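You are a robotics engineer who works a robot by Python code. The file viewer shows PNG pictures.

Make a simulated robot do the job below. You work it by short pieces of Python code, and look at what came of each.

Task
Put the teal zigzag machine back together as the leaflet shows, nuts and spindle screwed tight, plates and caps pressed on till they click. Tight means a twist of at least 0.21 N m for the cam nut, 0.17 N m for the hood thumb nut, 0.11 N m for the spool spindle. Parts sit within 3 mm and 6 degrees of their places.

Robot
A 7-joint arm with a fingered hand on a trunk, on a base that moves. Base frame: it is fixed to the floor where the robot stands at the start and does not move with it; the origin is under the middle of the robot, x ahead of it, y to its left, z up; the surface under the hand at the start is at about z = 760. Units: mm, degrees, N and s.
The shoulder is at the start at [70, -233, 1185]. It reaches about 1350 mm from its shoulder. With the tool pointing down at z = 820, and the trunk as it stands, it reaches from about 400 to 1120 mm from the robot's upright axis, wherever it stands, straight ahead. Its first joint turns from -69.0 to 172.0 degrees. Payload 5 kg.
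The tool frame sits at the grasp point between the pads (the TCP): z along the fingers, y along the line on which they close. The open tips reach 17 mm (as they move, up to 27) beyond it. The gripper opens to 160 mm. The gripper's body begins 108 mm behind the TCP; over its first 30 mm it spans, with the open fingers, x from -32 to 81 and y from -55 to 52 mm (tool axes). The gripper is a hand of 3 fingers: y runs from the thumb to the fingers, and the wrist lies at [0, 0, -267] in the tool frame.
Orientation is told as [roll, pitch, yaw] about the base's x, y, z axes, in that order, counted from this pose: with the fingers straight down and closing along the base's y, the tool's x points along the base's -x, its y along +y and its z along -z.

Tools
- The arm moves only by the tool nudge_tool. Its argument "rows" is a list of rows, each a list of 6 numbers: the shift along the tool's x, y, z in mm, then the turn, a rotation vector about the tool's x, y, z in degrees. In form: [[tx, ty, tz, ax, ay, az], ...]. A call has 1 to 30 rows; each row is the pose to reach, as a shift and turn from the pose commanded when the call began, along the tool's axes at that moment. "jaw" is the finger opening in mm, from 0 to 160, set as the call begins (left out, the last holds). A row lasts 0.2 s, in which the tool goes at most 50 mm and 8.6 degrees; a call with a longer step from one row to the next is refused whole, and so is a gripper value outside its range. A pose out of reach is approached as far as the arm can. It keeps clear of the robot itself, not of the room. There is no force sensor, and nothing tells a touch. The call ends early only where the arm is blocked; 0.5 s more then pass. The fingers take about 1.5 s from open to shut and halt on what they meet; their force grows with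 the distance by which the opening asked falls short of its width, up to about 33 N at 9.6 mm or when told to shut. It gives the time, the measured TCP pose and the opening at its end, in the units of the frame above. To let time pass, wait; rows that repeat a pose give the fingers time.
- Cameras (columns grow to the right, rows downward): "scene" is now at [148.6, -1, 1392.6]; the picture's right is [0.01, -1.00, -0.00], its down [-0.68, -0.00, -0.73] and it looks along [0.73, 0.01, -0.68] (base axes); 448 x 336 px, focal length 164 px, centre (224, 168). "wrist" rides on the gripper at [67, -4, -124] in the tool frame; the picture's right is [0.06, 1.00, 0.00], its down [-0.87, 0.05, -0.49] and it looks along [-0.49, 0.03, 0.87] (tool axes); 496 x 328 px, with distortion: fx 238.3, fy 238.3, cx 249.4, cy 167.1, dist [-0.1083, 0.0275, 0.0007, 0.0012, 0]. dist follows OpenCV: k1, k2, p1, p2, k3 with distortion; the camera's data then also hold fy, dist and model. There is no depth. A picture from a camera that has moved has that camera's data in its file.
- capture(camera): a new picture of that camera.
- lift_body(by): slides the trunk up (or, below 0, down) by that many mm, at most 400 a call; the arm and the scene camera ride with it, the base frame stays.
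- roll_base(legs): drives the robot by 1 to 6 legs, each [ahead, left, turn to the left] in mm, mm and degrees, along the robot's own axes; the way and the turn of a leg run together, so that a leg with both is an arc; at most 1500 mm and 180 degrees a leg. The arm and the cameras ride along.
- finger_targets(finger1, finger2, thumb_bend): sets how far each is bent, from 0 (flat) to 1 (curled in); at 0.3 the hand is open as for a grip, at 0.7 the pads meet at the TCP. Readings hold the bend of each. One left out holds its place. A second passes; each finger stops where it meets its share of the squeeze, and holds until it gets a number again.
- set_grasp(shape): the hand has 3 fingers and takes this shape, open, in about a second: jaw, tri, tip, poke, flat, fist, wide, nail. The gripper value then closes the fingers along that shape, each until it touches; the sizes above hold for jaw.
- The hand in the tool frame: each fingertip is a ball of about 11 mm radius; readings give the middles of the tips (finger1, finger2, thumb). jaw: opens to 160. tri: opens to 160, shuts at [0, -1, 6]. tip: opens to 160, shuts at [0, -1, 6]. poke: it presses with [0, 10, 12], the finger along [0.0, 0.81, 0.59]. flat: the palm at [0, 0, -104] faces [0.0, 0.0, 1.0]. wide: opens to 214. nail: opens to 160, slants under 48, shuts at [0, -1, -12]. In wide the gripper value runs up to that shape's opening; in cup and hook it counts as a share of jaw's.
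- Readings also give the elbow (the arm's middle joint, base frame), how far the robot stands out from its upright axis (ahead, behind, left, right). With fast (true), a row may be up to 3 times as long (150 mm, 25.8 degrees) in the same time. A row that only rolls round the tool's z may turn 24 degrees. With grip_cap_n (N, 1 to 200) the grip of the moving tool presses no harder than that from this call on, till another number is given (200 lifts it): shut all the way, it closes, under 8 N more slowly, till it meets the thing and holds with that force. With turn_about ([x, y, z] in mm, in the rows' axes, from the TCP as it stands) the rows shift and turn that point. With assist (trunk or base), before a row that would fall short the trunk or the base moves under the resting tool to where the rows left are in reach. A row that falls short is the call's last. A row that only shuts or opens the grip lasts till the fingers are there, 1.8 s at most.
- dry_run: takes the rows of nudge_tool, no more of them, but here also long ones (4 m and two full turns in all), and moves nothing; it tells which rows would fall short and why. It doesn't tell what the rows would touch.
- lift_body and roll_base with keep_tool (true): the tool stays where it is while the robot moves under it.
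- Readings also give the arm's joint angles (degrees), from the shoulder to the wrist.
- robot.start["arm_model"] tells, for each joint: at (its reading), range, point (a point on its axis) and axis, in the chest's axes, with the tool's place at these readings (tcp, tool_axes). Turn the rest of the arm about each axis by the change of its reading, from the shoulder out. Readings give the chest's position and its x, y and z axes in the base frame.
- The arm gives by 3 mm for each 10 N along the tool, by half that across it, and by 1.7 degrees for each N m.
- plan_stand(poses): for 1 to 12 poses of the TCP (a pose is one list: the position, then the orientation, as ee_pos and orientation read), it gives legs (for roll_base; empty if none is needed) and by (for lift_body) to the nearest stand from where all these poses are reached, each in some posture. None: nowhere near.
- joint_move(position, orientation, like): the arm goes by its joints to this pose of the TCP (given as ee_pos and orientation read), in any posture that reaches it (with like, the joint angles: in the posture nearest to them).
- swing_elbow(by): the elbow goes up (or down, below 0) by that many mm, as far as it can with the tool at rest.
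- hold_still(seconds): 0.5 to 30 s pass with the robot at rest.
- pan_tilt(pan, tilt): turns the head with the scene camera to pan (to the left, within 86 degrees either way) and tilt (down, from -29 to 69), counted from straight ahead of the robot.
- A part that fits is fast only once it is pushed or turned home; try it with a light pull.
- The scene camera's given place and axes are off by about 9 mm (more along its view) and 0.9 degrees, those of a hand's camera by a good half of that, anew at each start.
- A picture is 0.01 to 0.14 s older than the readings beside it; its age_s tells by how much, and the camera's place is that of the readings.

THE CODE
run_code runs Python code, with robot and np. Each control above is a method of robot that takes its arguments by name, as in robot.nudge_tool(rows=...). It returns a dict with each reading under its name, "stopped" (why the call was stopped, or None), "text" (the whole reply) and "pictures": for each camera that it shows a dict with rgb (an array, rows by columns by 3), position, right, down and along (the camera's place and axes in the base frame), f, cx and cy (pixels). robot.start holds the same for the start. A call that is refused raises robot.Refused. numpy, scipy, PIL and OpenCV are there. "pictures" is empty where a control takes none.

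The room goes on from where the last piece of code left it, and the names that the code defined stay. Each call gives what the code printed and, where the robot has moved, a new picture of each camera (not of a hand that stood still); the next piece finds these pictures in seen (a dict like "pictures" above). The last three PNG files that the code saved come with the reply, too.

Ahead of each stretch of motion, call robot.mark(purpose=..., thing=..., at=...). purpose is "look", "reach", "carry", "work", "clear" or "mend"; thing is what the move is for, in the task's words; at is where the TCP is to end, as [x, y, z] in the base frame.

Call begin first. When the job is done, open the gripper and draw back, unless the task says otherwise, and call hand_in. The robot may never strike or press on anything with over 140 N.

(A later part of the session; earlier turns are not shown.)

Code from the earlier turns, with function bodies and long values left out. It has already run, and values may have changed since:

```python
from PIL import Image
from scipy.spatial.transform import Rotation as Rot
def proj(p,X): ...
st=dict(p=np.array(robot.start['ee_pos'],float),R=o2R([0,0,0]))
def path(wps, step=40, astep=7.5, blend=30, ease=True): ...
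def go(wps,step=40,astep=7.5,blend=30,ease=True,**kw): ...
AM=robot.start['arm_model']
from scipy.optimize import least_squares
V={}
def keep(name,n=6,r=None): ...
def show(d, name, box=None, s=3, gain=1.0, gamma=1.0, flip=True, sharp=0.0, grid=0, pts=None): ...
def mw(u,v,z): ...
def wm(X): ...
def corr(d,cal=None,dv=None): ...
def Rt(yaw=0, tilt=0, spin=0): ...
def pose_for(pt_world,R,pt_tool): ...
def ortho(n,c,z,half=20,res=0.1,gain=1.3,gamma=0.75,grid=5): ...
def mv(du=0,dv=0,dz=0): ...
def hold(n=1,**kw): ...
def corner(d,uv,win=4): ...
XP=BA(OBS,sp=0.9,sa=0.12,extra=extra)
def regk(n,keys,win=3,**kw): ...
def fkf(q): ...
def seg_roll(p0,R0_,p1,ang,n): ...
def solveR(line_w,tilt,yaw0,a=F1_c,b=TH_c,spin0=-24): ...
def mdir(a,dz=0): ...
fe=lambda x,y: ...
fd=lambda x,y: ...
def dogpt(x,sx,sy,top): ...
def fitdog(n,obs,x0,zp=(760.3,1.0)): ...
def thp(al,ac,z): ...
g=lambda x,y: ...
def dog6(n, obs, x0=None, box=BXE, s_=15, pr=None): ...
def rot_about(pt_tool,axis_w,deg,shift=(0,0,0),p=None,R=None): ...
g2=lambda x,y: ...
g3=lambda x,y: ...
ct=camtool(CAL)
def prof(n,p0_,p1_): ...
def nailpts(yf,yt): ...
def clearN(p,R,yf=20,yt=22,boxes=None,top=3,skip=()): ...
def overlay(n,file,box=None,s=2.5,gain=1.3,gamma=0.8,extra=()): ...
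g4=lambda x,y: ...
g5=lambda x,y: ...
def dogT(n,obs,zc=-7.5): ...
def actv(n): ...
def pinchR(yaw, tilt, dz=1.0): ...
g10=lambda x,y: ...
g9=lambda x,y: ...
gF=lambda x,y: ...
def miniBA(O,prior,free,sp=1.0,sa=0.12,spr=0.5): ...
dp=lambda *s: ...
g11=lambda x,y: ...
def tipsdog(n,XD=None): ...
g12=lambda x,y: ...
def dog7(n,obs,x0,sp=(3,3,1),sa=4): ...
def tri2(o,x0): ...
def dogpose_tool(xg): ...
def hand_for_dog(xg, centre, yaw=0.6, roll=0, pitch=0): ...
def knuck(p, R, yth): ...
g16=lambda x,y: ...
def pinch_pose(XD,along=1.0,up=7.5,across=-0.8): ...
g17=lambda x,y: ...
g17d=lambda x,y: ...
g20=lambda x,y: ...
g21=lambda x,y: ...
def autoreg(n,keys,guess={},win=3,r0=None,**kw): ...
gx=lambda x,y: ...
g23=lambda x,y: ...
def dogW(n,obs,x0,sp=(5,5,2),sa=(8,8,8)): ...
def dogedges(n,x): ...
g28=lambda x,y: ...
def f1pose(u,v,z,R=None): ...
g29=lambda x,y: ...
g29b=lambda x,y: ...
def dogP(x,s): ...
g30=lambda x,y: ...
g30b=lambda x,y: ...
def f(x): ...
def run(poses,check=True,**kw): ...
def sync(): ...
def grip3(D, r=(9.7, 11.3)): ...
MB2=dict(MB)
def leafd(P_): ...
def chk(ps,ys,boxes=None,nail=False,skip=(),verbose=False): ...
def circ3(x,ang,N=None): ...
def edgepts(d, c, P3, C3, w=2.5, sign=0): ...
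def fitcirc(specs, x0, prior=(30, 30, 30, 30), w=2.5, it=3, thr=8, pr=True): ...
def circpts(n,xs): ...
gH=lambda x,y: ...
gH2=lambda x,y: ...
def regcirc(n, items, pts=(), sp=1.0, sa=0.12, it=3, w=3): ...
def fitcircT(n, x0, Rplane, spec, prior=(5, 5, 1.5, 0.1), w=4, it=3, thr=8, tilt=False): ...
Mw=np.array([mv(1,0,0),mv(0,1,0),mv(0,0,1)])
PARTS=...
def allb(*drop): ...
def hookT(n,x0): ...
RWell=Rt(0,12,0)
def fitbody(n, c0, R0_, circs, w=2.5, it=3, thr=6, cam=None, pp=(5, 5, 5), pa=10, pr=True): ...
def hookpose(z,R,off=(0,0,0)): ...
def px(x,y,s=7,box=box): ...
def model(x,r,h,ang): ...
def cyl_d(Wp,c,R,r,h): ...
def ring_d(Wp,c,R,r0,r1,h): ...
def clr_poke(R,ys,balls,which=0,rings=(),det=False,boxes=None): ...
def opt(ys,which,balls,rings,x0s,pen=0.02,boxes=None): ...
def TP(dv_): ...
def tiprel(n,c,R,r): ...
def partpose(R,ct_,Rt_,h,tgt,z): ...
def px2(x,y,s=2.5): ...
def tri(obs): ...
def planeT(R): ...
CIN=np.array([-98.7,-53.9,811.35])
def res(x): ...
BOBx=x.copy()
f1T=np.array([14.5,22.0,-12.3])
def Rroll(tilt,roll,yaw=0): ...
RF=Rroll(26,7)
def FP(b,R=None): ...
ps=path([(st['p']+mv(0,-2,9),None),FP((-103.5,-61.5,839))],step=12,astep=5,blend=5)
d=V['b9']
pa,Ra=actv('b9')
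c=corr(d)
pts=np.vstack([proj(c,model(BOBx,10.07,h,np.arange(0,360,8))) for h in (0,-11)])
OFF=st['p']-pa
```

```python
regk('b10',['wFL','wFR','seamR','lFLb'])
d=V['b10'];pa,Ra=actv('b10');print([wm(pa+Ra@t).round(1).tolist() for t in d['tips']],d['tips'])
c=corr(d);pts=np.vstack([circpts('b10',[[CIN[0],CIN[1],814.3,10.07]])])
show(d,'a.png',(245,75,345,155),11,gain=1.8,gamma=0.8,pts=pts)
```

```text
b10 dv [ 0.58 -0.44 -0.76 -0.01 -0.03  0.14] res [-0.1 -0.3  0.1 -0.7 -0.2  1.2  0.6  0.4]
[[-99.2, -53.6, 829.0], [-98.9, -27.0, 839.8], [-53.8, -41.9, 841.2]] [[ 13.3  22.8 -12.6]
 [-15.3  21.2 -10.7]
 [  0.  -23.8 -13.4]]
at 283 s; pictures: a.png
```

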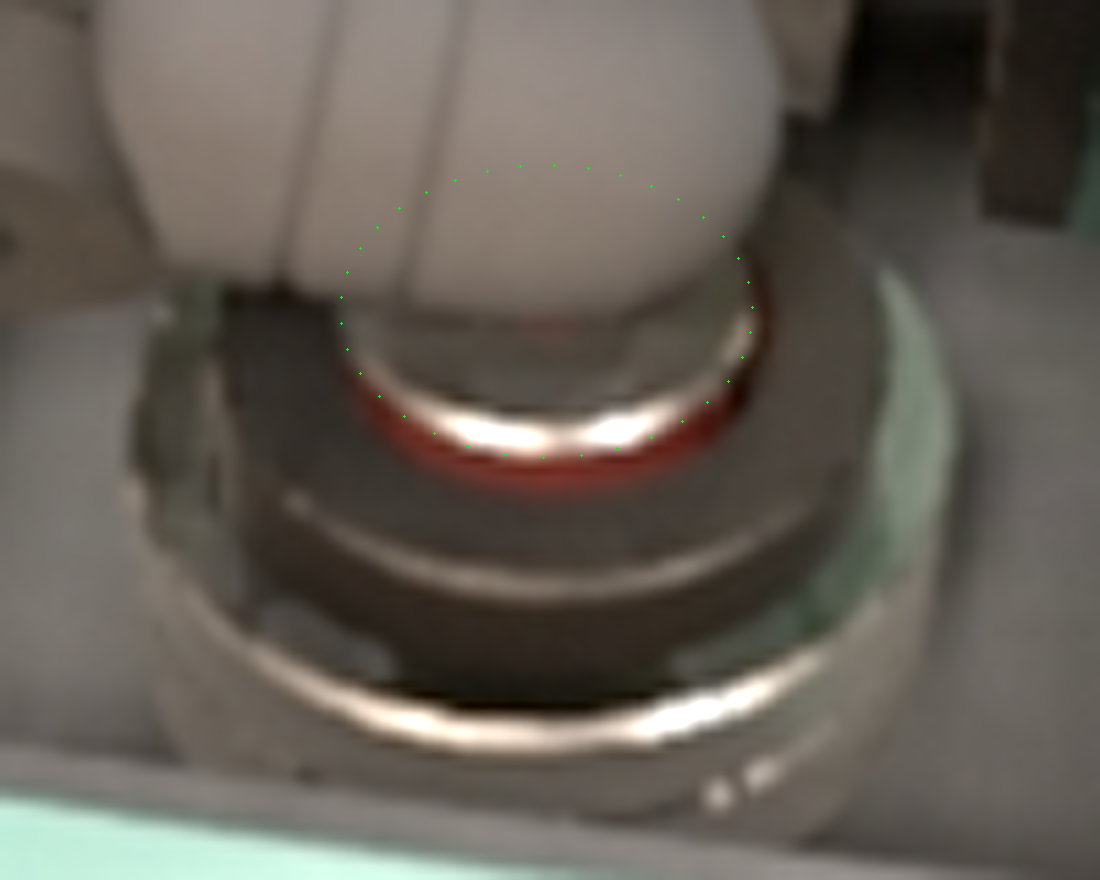

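```python
BX={}
for n in ['c7','h16','b9']:
    c=corr(V[n]);ce=proj(c,mw(-98.7,3.6,820))[0];BX[n]=(int(ce[0]-42),int(ce[1]-28),int(ce[0]+42),int(ce[1]+28))
    show(V[n],n+'.png',BX[n],14,gain=2.0,gamma=0.8,sharp=0.8)
print(BX)
```

```text
{'c7': (205, 187, 289, 243), 'h16': (189, 175, 273, 231), 'b9': (229, 152, 313, 208)}
at 283 s; pictures: c7.png, h16.png, b9.png
```

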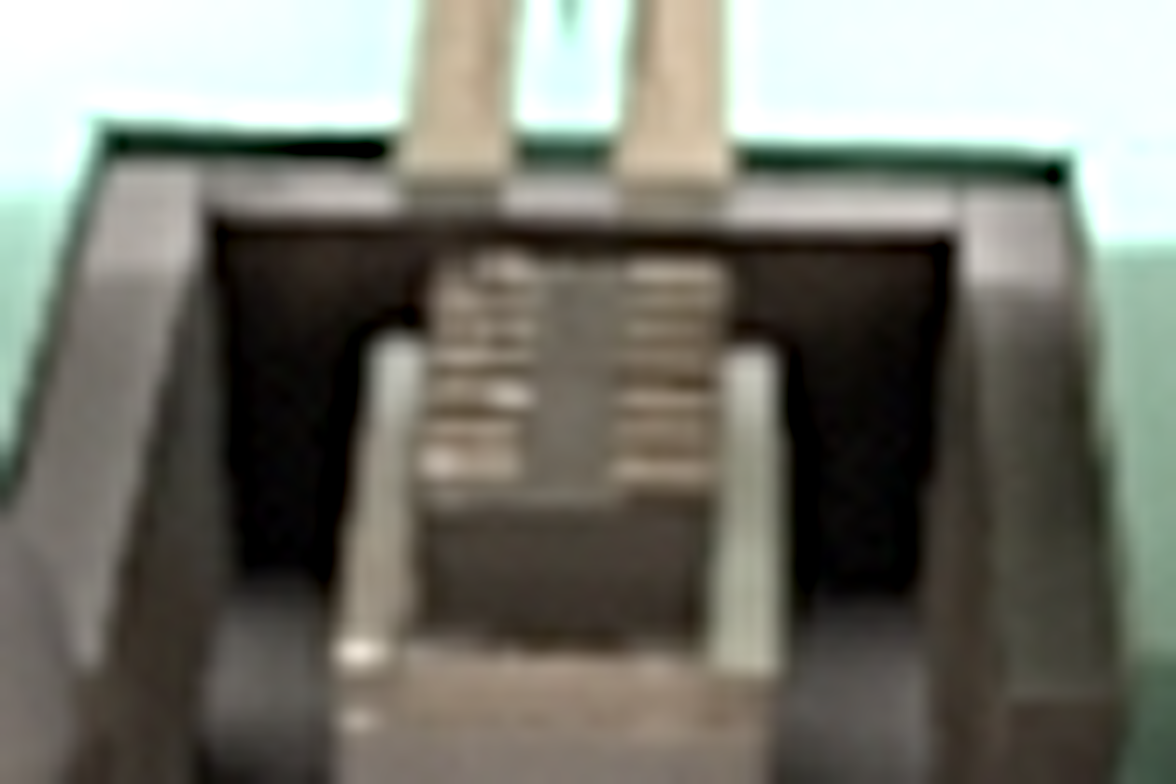

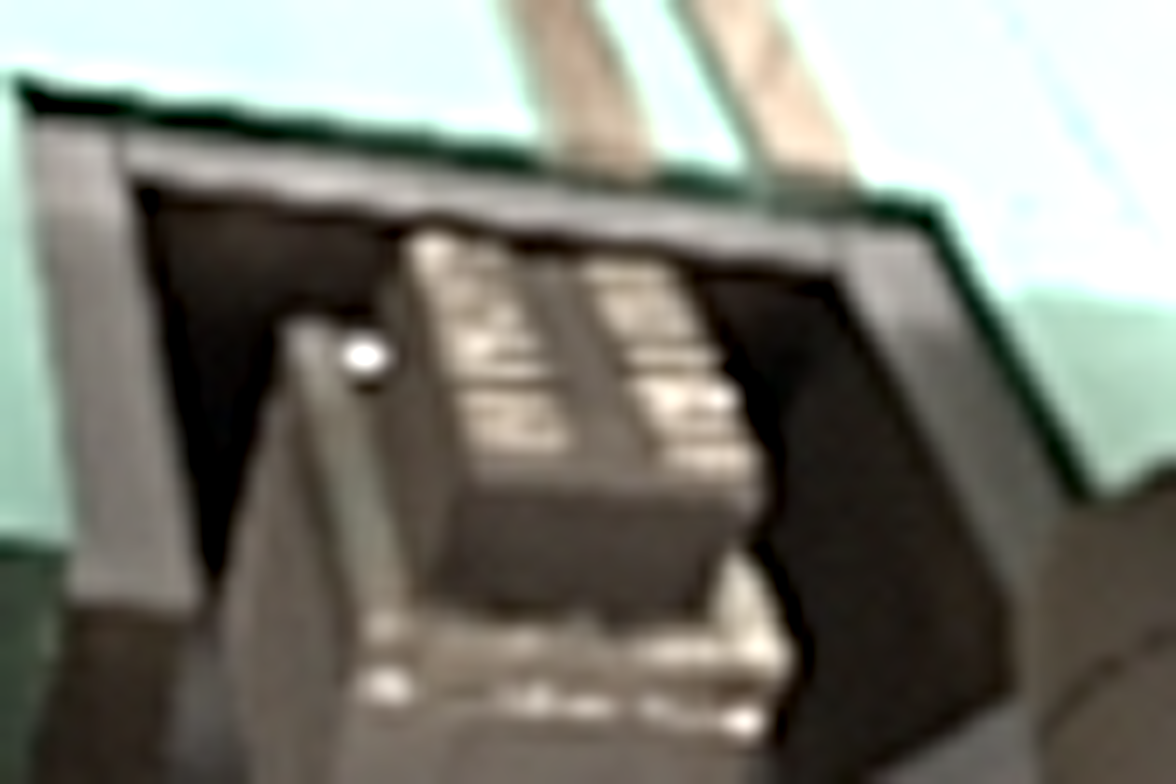

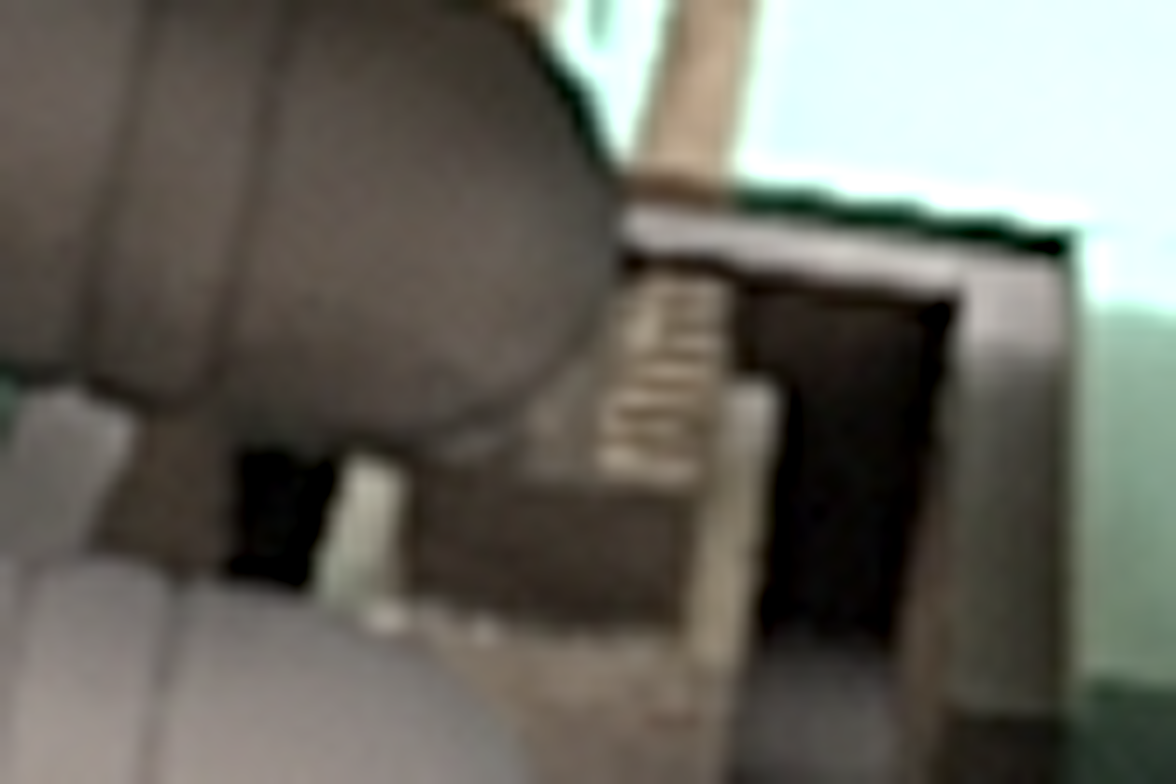

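```python
Oo={'c7':{'nBL':(100,122),'nBR':(1072,157),'lBL':(213,213),'lBR':(955,233),'dFL':(420,500),'dFR':(710,505),'dBL':(432,256),'dBR':(727,260),'dtL':(420,462),'dtR':(713,467)},
'h16':{'nBL':(14,75),'nBR':(938,198),'lBL':(136,183),'lBR':(838,275),'dFL':(468,478),'dFR':(758,500),'dBL':(410,235),'dBR':(672,262),'dtL':(470,432),'dtR':(750,455)},
'b9':{'nBR':(1075,232),'lBR':(958,298),'dFR':(695,493),'dBR':(728,280),'dtR':(700,467)}}
Ob={n:{k:px(*q,14,BX[n]) for k,q in o.items()} for n,o in Oo.items()}
for n in Ob:
    for k in ('wFL','wFR'): Ob[n][k]=corner(V[n],corner(V[n],proj(corr(V[n]),XP[k])[0],6),3)
sv={n:V[n]['dv'].copy() for n in Ob}
fr={k:mw(-98.7,3,821) for k in ('dFL','dFR','dBL','dBR','dtL','dtR')}
XX=miniBA(Ob,XP,fr)
for n in Ob: V[n]['dv']=sv[n]
print({k:wm(XP[k]).round(1).tolist() for k in XP if wm(XP[k])[0]<0})
print([ (j['range']) for j in AM['joints']] if isinstance(AM,dict) and 'joints' in AM else AM)
```

```text
c7 [ 0.5  -0.7  -0.03 -0.02 -0.05 -0.01] rms 0.17 max dBR 0.4
h16 [ 0.91 -1.95  0.61  0.01  0.03 -0.08] rms 0.21 max dFR 0.4
b9 [-0.   -1.08  0.97 -0.05 -0.05  0.01] rms 0.19 max dFR 0.3
dBL [-107.    10.2  823.3] [1.2 0.4 0.8]
dBR [-91.4  12.3 822.5] [1.3 0.3 0.8]
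dFL [-106.2   -8.   820.3] [1.1 0.3 0.8]
dFR [-91.5  -9.1 821.8] [1.  0.3 0.7]
dtL [-106.3   -6.8  822. ] [1.  0.3 0.7]
dtR [-91.4  -6.5 822.2] [0.9 0.3 0.7]
lBL [-120.4   19.3  819.7] [0.4 0.3 0.4]
lBR [-78.   20.8 819. ] [0.5 0.3 0.4]
nBL [-127.3   25.8  821.6] [0.4 0.3 0.4]
nBR [-71.3  25.5 821.9] [0.5 0.3 0.3]
wFL [-141.   -91.2  821.7] [0.3 0.3 0.4]
wFR [-56.7 -90.5 822.1] [0.4 0.3 0.4]
{'wFL': [-140.5, -91.1, 821.8], 'wFR': [-56.7, -90.7, 822.1], 'wBL': [-140.7, -20.0, 821.0], 'wBR': [-57.0, -20.0, 821.9], 'nBL': [-127.2, 25.8, 821.4], 'nBR': [-71.1, 25.5, 822.0], 'lFLb': [-121.6, -19.6, 792.3], 'lFRb': [-76.0, -18.8, 792.4], 'lFLt': [-120.4, -20.7, 819.0], 'lFRt': [-78.1, -16.3, 815.5], 'lBL': [-120.6, 19.3, 819.8], 'lBR': [-77.8, 20.8, 819.2], 'iFL': [-135.7, -87.1, 820.1], 'sFL': [-109.9, -16.0, 813.4], 'sFR': [-87.1, -13.9, 811.6], 'sBR': [-86.9, 19.4, 811.9], 'sFLb': [-109.9, -13.1, 795.5], 'sFRb': [-87.1, -13.0, 795.8], 'fL': [-107.6, -8.2, 837.2], 'fR': [-90.9, -7.6, 837.0], 'pin': [-98.7, -54.7, 799.0], 'bedFL': [-173.8, -106.0, 821.5], 'gFL': [-61.4, -30.6, 955.2], 'gBL': [-62.2, 35.9, 955.5], 'capb': [-102.4, 1.6, 956.2], 'Lb': [-50.0, 1.9, 956.5], 'tBL': [-110.4, 18.9, 812.4], 'tFL': [-110.4, -12.0, 813.3], 'tFR': [-87.5, -10.6, 812.6], 'seamR': [-56.5, -105.5, 821.8], 'seamL': [-142.1, -105.7, 821.9], 'tBR': [-87.4, 18.4, 812.8]}
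{'at': [128.78, 2.15, -98.09, 89.98, -83.68, 38.56, 87.21], 'range': [[-66.0, 170.0], [-23.0, 147.0], [-147.0, 147.0], [2.0, 144.0], [-84.0, 84.0], [-115.0, 115.0], [-172.0, 172.0]], 'point': [[64.8, -144.0, 1.0], [64.8, -231.9, 1.1], [195.6, -238.1, 107.1], [505.2, -215.3, 351.2], [584.4, 202.9, 338.1], [643.6, 200.0, 264.9], [644.0, 199.9, 209.9]], 'axis': [[0.0, -1.0, 0.0011], [0.6297, -0.0009, -0.7768], [0.7763, -0.0368, 0.6293], [-0.6193, 0.1415, 0.7723], [0.7763, -0.0371, 0.6293], [0.0488, 0.9988, -0.0013], [0.0075, -0.0016, -1.0]], 'slides': [False, False, False, False, False, False, False], 'tcp': [645.6, 199.5, -1.9], 'tool_axes': [[-1.0, 0.0, -0.0075], [0.0, 1.0, -0.0016], [0.0075, -0.0016, -1.0]]}
at 283 s; pictures: none, as the robot has not moved
```

```python
for n in ['b3','b4','b5']: V[n]['dv']=V['b2']['dv'].copy()
ims=[ortho(n,(523,117),778.2,half=(36,30),res=0.1,grid=5,gain=1.0,gamma=0.9) for n in ['b3','b5']]
Image.fromarray(np.hstack(ims)).save('a.png')
show(V['b5'],'b.png',(225,200,310,270),12,gain=1.1,gamma=0.8,sharp=0.6)
show(V['c1'],'c.png',(20,130,105,190),12,gain=1.4,gamma=0.8,sharp=0.6)
```

```text
at 283 s; pictures: a.png, b.png, c.png
```

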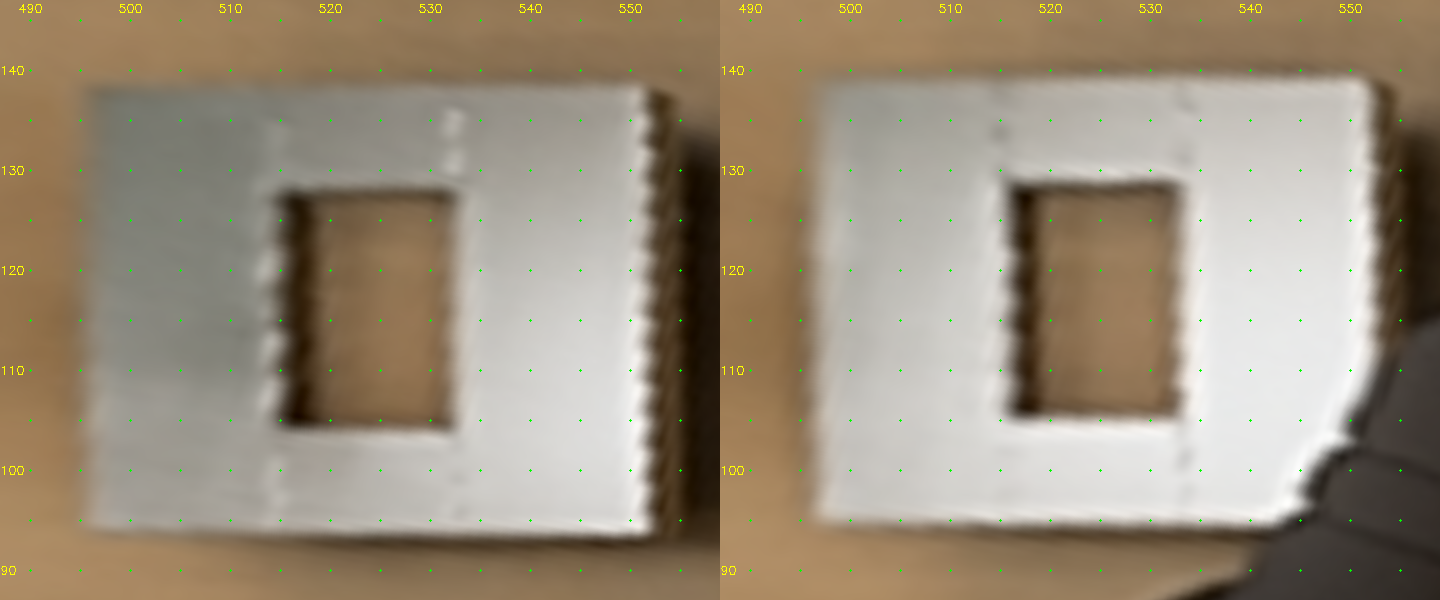

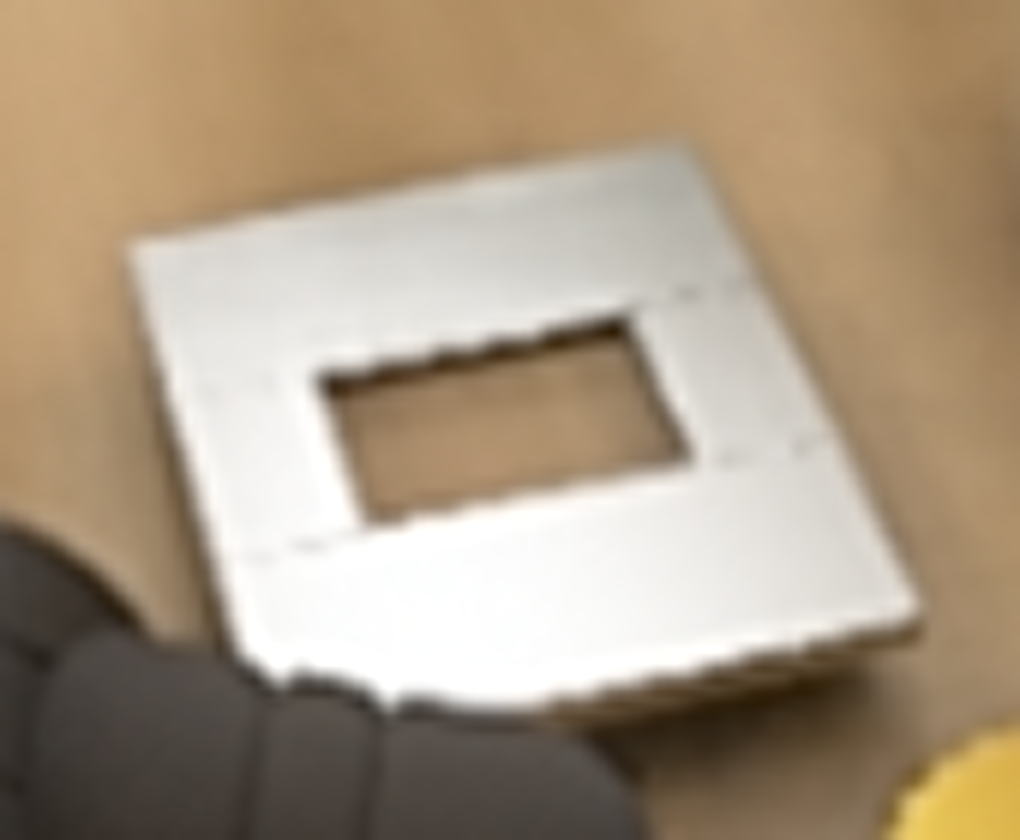

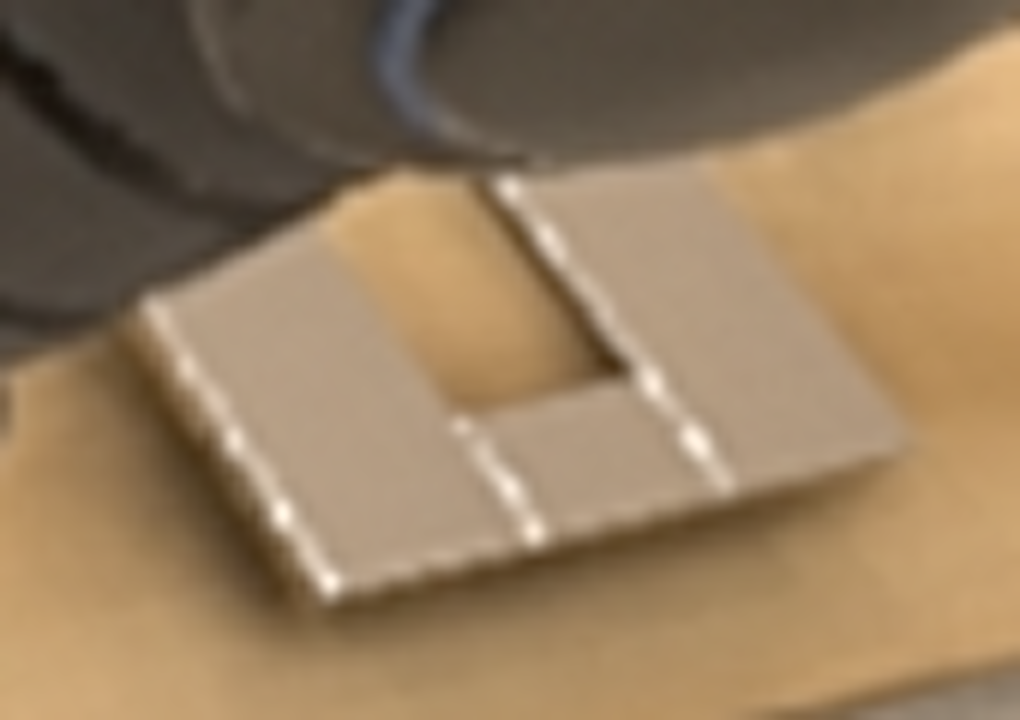

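```python
PARTS.pop('bob',None);PARTS['hookin']=((-119,-75,792),(-78,-33,814.5))
PL=np.array([523.3,116.6,778.2]);Rp=Rt(-0.4,1,0)
pg=pose_for(mw(PL[0],PL[1]-2.5,779.5),Rp,(0,0.3,-11))[0];print(wm(pg),clearN(pg,Rp,42,44,boxes=allb('plate','board','table'),top=4))
W2=[(st['p']+mv(0,-12,20),None),(mw(-70,-90,885),Rt(0,20,0)),(mw(-10,-120,935),RWell),(mw(165,-95,1015),RWell),(mw(195,60,1020),Rt(0,6,0)),(mw(330,135,970),Rp),(mw(500,122,890),Rp),(pg+mv(0,0,50),Rp)]
ps=path(W2,step=44);chk(ps[:2],(22,22,24),boxes=allb(),nail=True);chk(ps[2:],(44,44,45),boxes=allb(),nail=True)
robot.mark(purpose='clear',thing='bobbin',at=list(ps[1][0]))
run(ps[:2]);keep('b11')
robot.mark(purpose='reach',thing='needle plate',at=list(pg))
run(ps[2:],jaw=63,grip_cap_n=12)
keep('p1');overlay('p1','b.png');print(st['r']['joint angles'],st['r']['fingertips'])
show(V['b11'],'a.png',(190,50,350,200),6,gain=1.6,gamma=0.8)
```

```text
[523.6  114.29 768.5 ] [(2.3, 'brass', 'th0'), (12.8, 'nut1', 'f21'), (24.4, 'gear', 'f20'), (29.9, 'spindle2', 'th2')]
2 rows [(8.6, 'head', 'f21', 0), (15.1, 'arm', 'th1', 0), (24.2, 'bedL', 'f11', 0), (24.4, 'ledL', 'f11', 0), (24.6, 'ledF', 'f10', 0), (25.0, 'hookin', 'f10', 0), (25.2, 'bedF', 'f11', 0)]
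21 rows [(23.3, 'leaflet', 'th1', 8), (29.3, 'stud2', 'f21', 8), (33.7, 'spindle2', 'th2', 20), (35.7, 'sp', 'f10', 9), (38.0, 'arm', 'f20', 0), (40.8, 'brass', 'th0', 20), (42.4, 'plate', 'th0', 20)]
t=283.8 pos=[421.4, 356.0, 873.8] ori=[-1.8, -21.5, 15.2] w=21.2 stop=None err [ 3.72 -0.54 -2.75] [-0.04 -0.16  0.18]
t=289.0 pos=[753.2, -170.5, 818.3] ori=[0.0, -1.1, 14.0] w=62.5 stop=None err [ 0.68  0.32 -0.2 ] [ 0.02 -0.1   0.1 ]
[86.4, 49.5, -122.8, 90.0, -53.5, -3.4, 36.4] [[14.2, 42.0, 0.1], [-14.9, 41.7, -1.3], [0.1, -43.8, -2.2]]
at 289 s; pictures: scene, wrist, b.png, a.png
```

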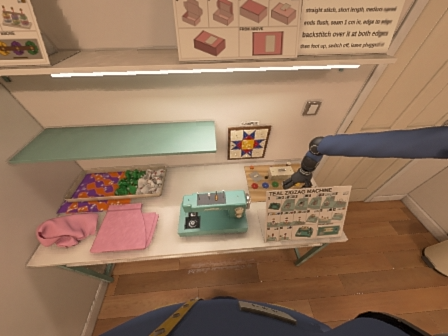

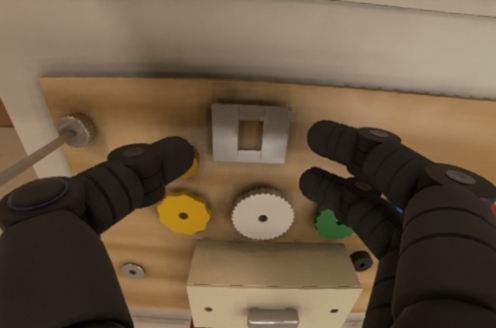

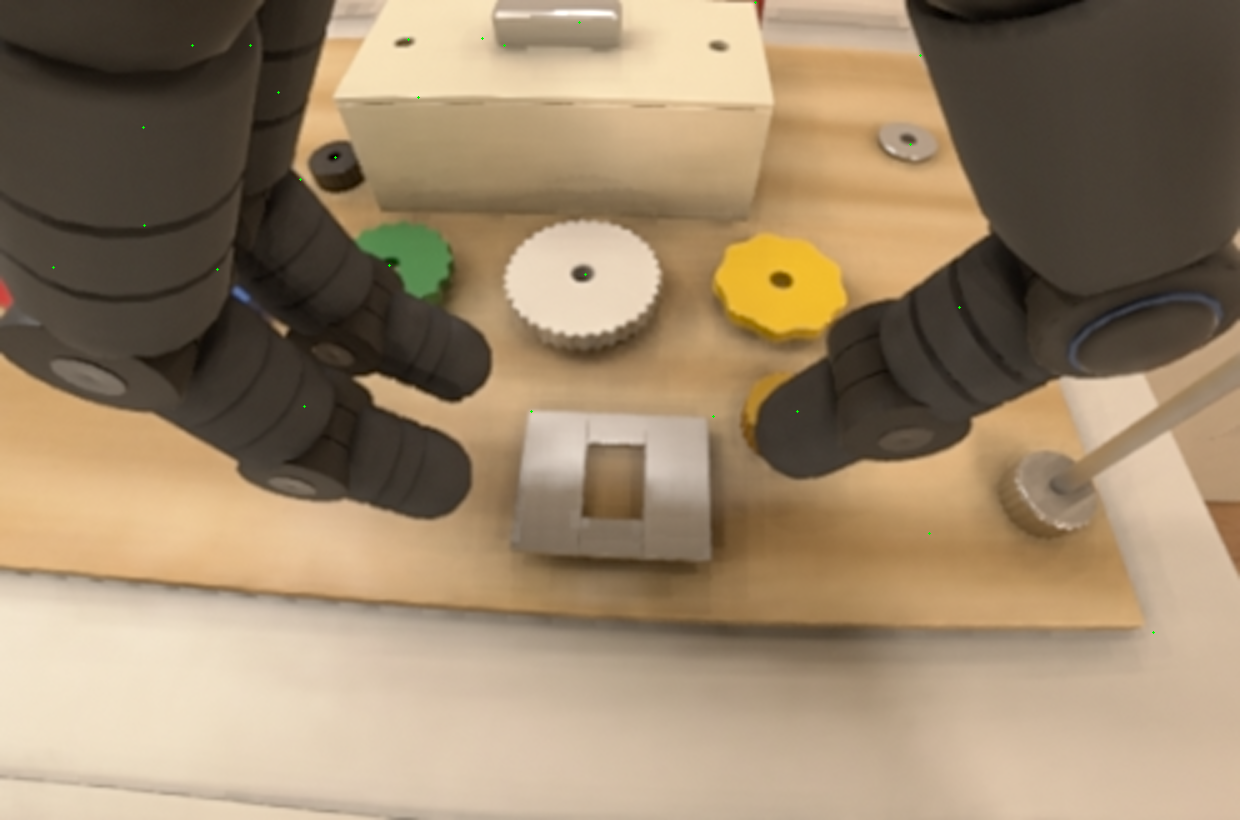

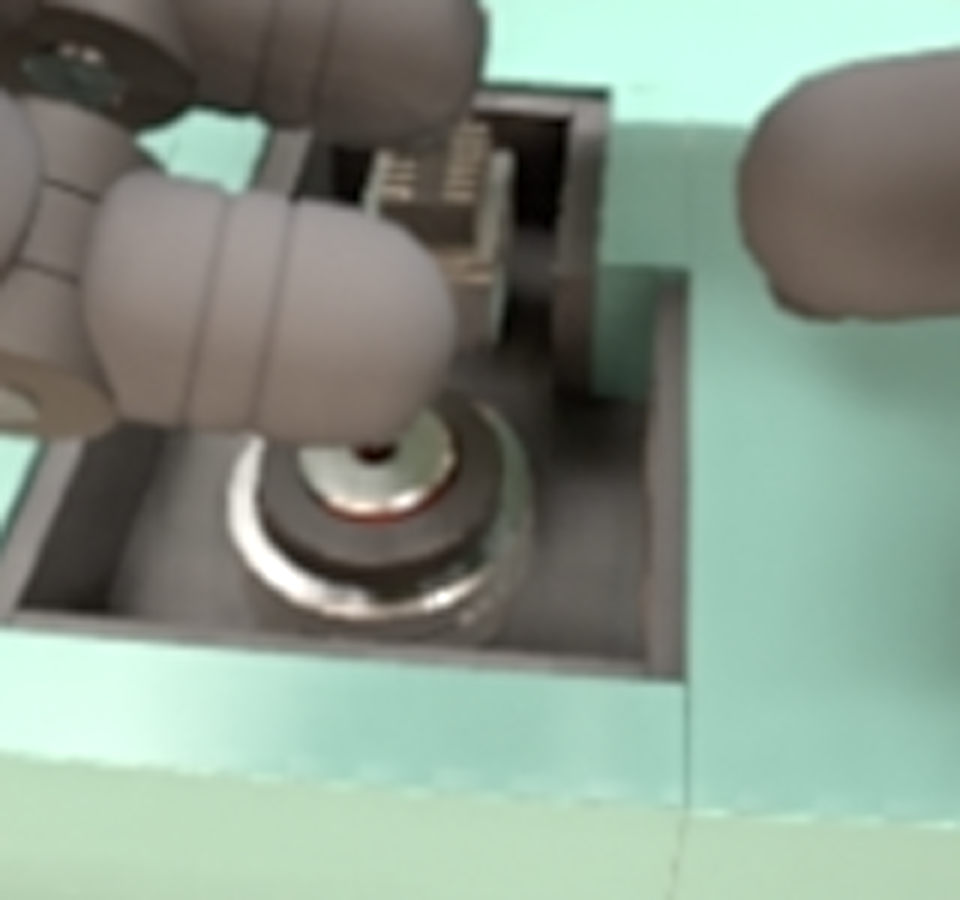

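```python
d=V['p1'];d['dv']=np.zeros(6)
def rectfit(n,c0,R0_,rects,cam=None,w=2.5,it=3,thr=6,pp=(5,5,1),pa=(1,1,5),pr=True):
    # rects: list of segments (x0,y0,x1,y1,h,sign) in the body's axes; sign>0 brighter on the outer side (away from the centre)
    d=V[n];cam=cam or ct;x=np.zeros(6)
    def P(y,s,t):
        R=R0_@Rot.from_rotvec(y[3:],degrees=True).as_matrix()
        return c0+R0_@y[:3]+(R@np.array([s[0]+(s[2]-s[0])*t,s[1]+(s[3]-s[1])*t,s[4]+0*t])).T
    for k in range(it):
        D=[]
        for s in rects:
            t=np.linspace(0,1,max(4,int(np.hypot(s[2]-s[0],s[3]-s[1])/1.5)));e,nn,m=edgepts(d,cam,P(x,s,t),c0+R0_@x[:3],w if k==0 else 1.5,s[5]);ok=m>thr;D.append((s,t[ok],e[ok],nn[ok]))
        so=least_squares(lambda y:np.r_[np.concatenate([((proj(cam,P(y,s,t))-e)*nn).sum(1)/0.3 for s,t,e,nn in D if len(t)]),y[:3]/np.array(pp),y[3:]/np.array(pa)],x,loss='soft_l1');x=so.x
    R=R0_@Rot.from_rotvec(x[3:],degrees=True).as_matrix();c=c0+R0_@x[:3]
    if pr: print(n,'d',x.round(2),'n',[len(q[1]) for q in D],'res',[round(float(np.mean(((proj(cam,P(x,s,t))-e)*nn).sum(1))),2) if len(t) else None for s,t,e,nn in D])
    return c,R,np.vstack([proj(cam,P(x,s,np.linspace(0,1,12))) for s in rects])
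a,b,wa,wb=28,22.3,8.85,12
NPE=[(-a+2,b,a-2,b,0,0),(-a,-b+2,-a,b-2,0,0),(a,-b+2,a,b-2,0,0),(-a+2,-b,a-2,-b,0,0),(-wa,-wb+2,-wa,wb-2,0,0),(wa,-wb+2,wa,wb-2,0,0),(-wa+2,wb,wa-2,wb,0,0),(-wa+2,-wb,wa-2,-wb,0,0)]
c=corr(d);cP,RPl,pts=rectfit('p1',mw(*PL),Mw.T,NPE,cam=c,w=3.5,pa=(0.3,0.3,5))
print(wm(cP).round(2),np.degrees(np.arctan2((Mw@RPl)[1,0],(Mw@RPl)[0,0])))
pa,Ra=actv('p1');print('cam tcp',wm(pa).round(2),'meas',wm(d['meas'][0]).round(2),'cmd',wm(st['p']).round(2),'plate in tool',(Ra.T@(cP-pa)).round(2))
show(d,'a.png',(140,90,370,215),5.5,gain=1.8,gamma=0.7,pts=pts,sharp=0.6)
show(V['b11'],'b.png',(170,120,330,215),8,gain=2.2,gamma=0.7,sharp=0.6)
```

```text
p1 d [-1.75  0.75 -1.37  2.53 -0.08  0.1 ] n [34, 22, 27, 34, 13, 13, 9, 9] res [-0.01, 0.16, 0.11, -0.15, -0.25, -0.21, -0.24, 0.77]
[521.55 117.35 776.83] 0.09431230863589964
cam tcp [522.75 113.93 818.32] meas [523.46 115.03 818.3 ] cmd [523.6  114.29 818.5 ] plate in tool [-2.54  1.21 41.55]
at 289 s; pictures: a.png, b.png
```

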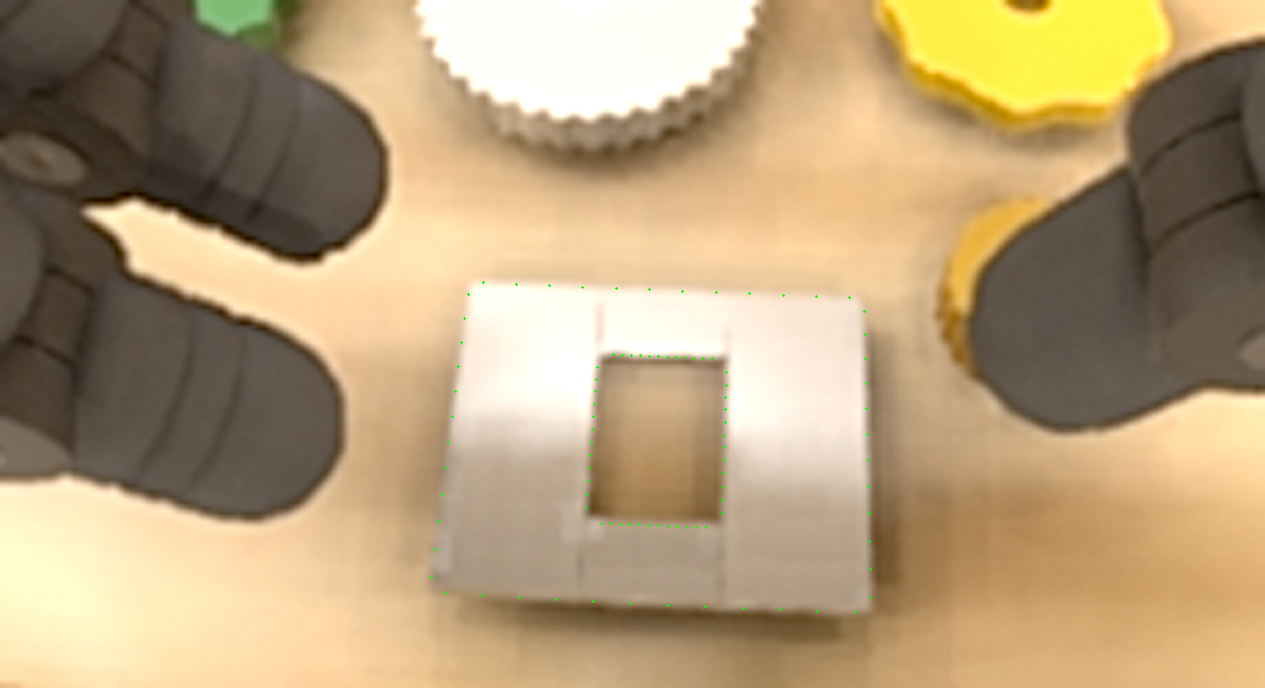

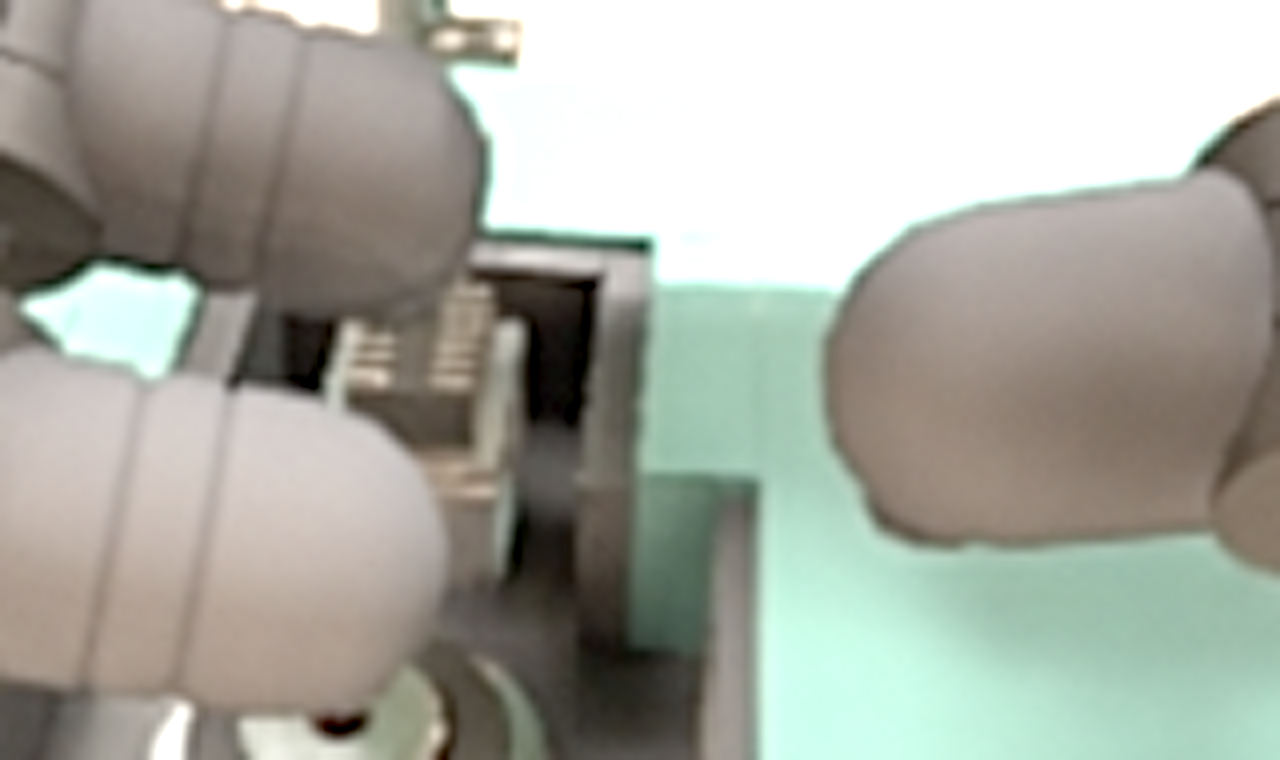

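```python
p0=st['p'].copy()
go([(p0+mv(-0.8,0,-36),Rp)],step=16,jaw=61)
keep('p2');d=V['p2'];print(d['tips'])
NPE2=[NPE[0],NPE[1],NPE[2],NPE[4],NPE[5],NPE[6],NPE[7],(-a+2,-b,a-2,-b,-2.4,0)]
NPV=[(-a+2,b,a-2,b,0,0),(-a,14,-a,b-1,0,0),(a,10,a,b-1,0,0),(a,-b+1,a,-14,0,0),NPE[4],NPE[5],NPE[6],NPE[7]]
cT,RT_,pts=rectfit('p2',np.array([-2.5,0.5,5]),Rp.T@Mw.T,NPV,w=3.5,pp=(5,5,3),pa=(0.1,0.1,5));print(cT.round(2))
show(d,'a.png',(160,90,350,215),6,gain=1.4,gamma=0.7,pts=pts,sharp=0.6)
```

```text
t=290.3 pos=[752.4, -169.9, 783.4] ori=[0.0, -1.1, 14.0] w=61.5 stop=None err [0.08 0.14 0.9 ] [ 0.02 -0.1   0.1 ]
[[ 14.8  40.8  -1.6]
 [-15.3  40.8  -1. ]
 [ -0.4 -43.   -4.2]]
p2 d [-0.55  1.33 -0.7  -0.05 -0.02 -0.16] n [34, 4, 7, 4, 13, 13, 9, 9] res [-0.01, 0.17, 0.01, -0.19, -0.12, -0.02, 0.21, 0.11]
[-3.82  1.06  5.73]
at 290 s; pictures: scene, wrist, a.png
```

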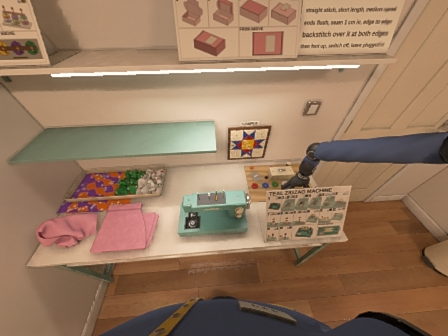

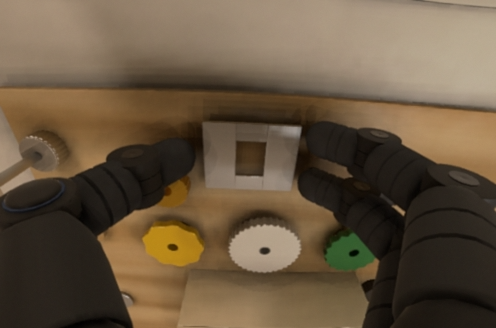

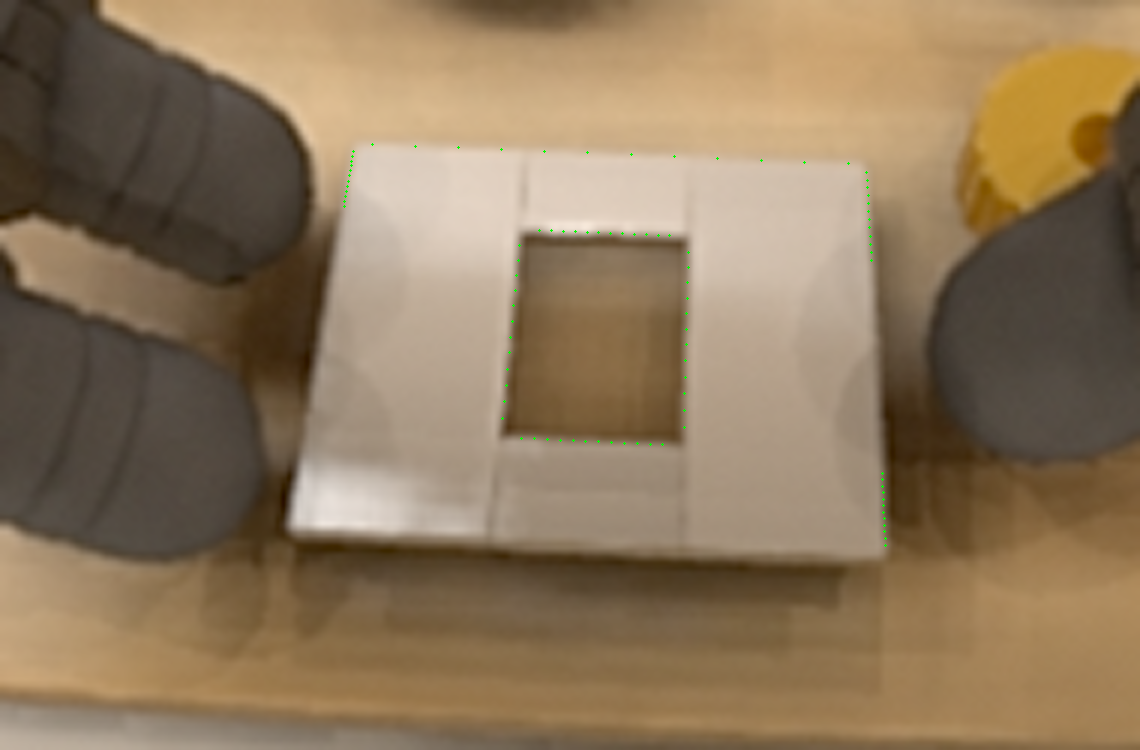

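```python
p0=st['p'].copy();sh=Rp@np.array([-1.2,1.1,0])
run([(p0+sh+mv(0,0,-3),Rp),(p0+sh+mv(0,0,-7),Rp),(p0+sh+mv(0,0,-10.3),Rp)],jaw=58)
keep('p3');d=V['p3'];print(d['tips'])
cT,RT_,pts=rectfit('p3',cT+np.array([1.2,-1.1,-9.5]),RT_,NPV,w=3.5,pp=(5,5,3),pa=(0.1,0.1,5));print(cT.round(2))
show(d,'a.png',(160,90,350,215),6,gain=1.4,gamma=0.7,pts=pts,sharp=0.6)
```

```text
t=291.4 pos=[753.2, -169.4, 774.6] ori=[-0.3, -1.2, 14.1] w=56.8 stop=None err [-0.02 -0.71  2.38] [-0.24 -0.27  0.19]
[[ 15.2  37.6  -5.5]
 [-15.4  38.3  -4.8]
 [  0.  -40.5  -6.1]]
p3 d [ 0.   -0.44 -1.62  0.01  0.03  0.09] n [34, 3, 7, 4, 13, 13, 9, 9] res [-0.07, 0.07, 0.08, -0.22, 0.03, 0.07, 0.34, 0.04]
[-2.15 -0.04 -2.16]
at 291 s; pictures: scene, wrist, a.png
```

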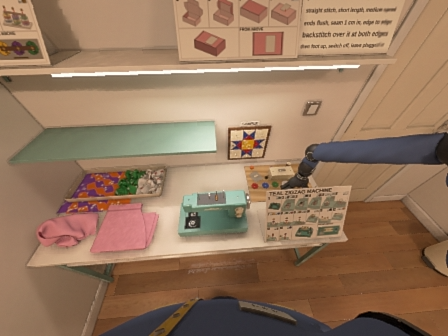

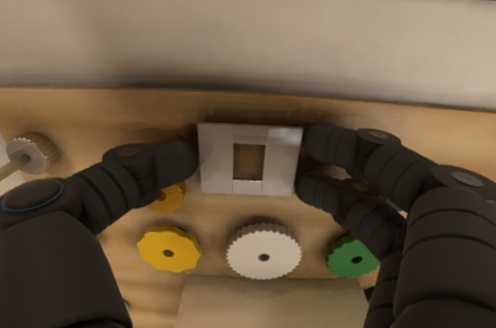

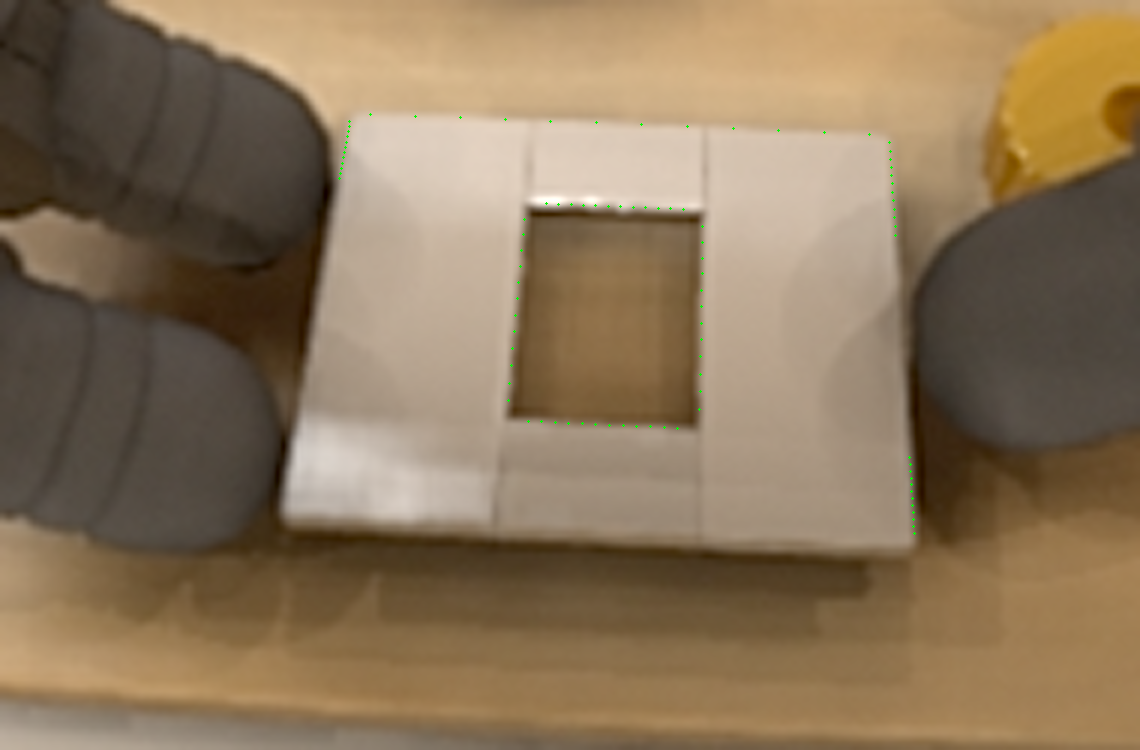

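```python
p0=st['p'].copy()
go([(p0+mv(0,0,-3),Rp)],step=2,ease=False)
print(st['r']['fingertips'])
hold(1,jaw=0,grip_cap_n=6)
keep('p4');d=V['p4'];print(d['tips'])
cT,RT_,pts=rectfit('p4',cT+np.array([0,0,-2]),RT_,NPV,w=3.5,pp=(5,5,3),pa=(1,1,5));print(cT.round(2))
def platerel(n,c,R):
    for t in V[n]['tips']:
        m=R.T@(t-c);print('   tip out',(abs(m[0])-28).round(1),'along',m[1].round(1),'above top',m[2].round(1))
platerel('p4',cT,RT_)
show(d,'a.png',(160,90,350,215),6,gain=1.4,gamma=0.7,pts=pts,sharp=0.6)
```

```text
t=292.1 pos=[753.1, -169.1, 774.5] ori=[-0.2, -1.2, 14.0] w=56.8 stop=None err [-0.12 -0.41  5.28] [-0.15 -0.24  0.1 ]
[[15.2, 37.6, -5.5], [-15.0, 39.1, -5.1], [-0.4, -41.2, -6.5]]
t=292.8 pos=[752.7, -169.5, 770.7] ori=[-0.2, -1.1, 14.0] w=50.8 stop=None err [-0.52 -0.81  1.48] [-0.17 -0.15  0.1 ]
[[ 15.   35.2 -10.2]
 [-14.8  35.   -9.9]
 [ -0.1 -39.2  -9.8]]
p4 d [ 0.68  0.33  2.84 -0.18 -0.8   0.16] n [34, 3, 7, 4, 13, 13, 9, 9] res [-0.03, 0.17, -0.02, -0.16, 0.01, 0.1, 0.17, 0.04]
[-2.53 -0.72 -7.  ]
   tip out 8.0 along -17.3 above top 3.3
   tip out 7.6 along 12.5 above top 3.7
   tip out 10.5 along -2.8 above top 2.2
at 293 s; pictures: scene, wrist, a.png
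```

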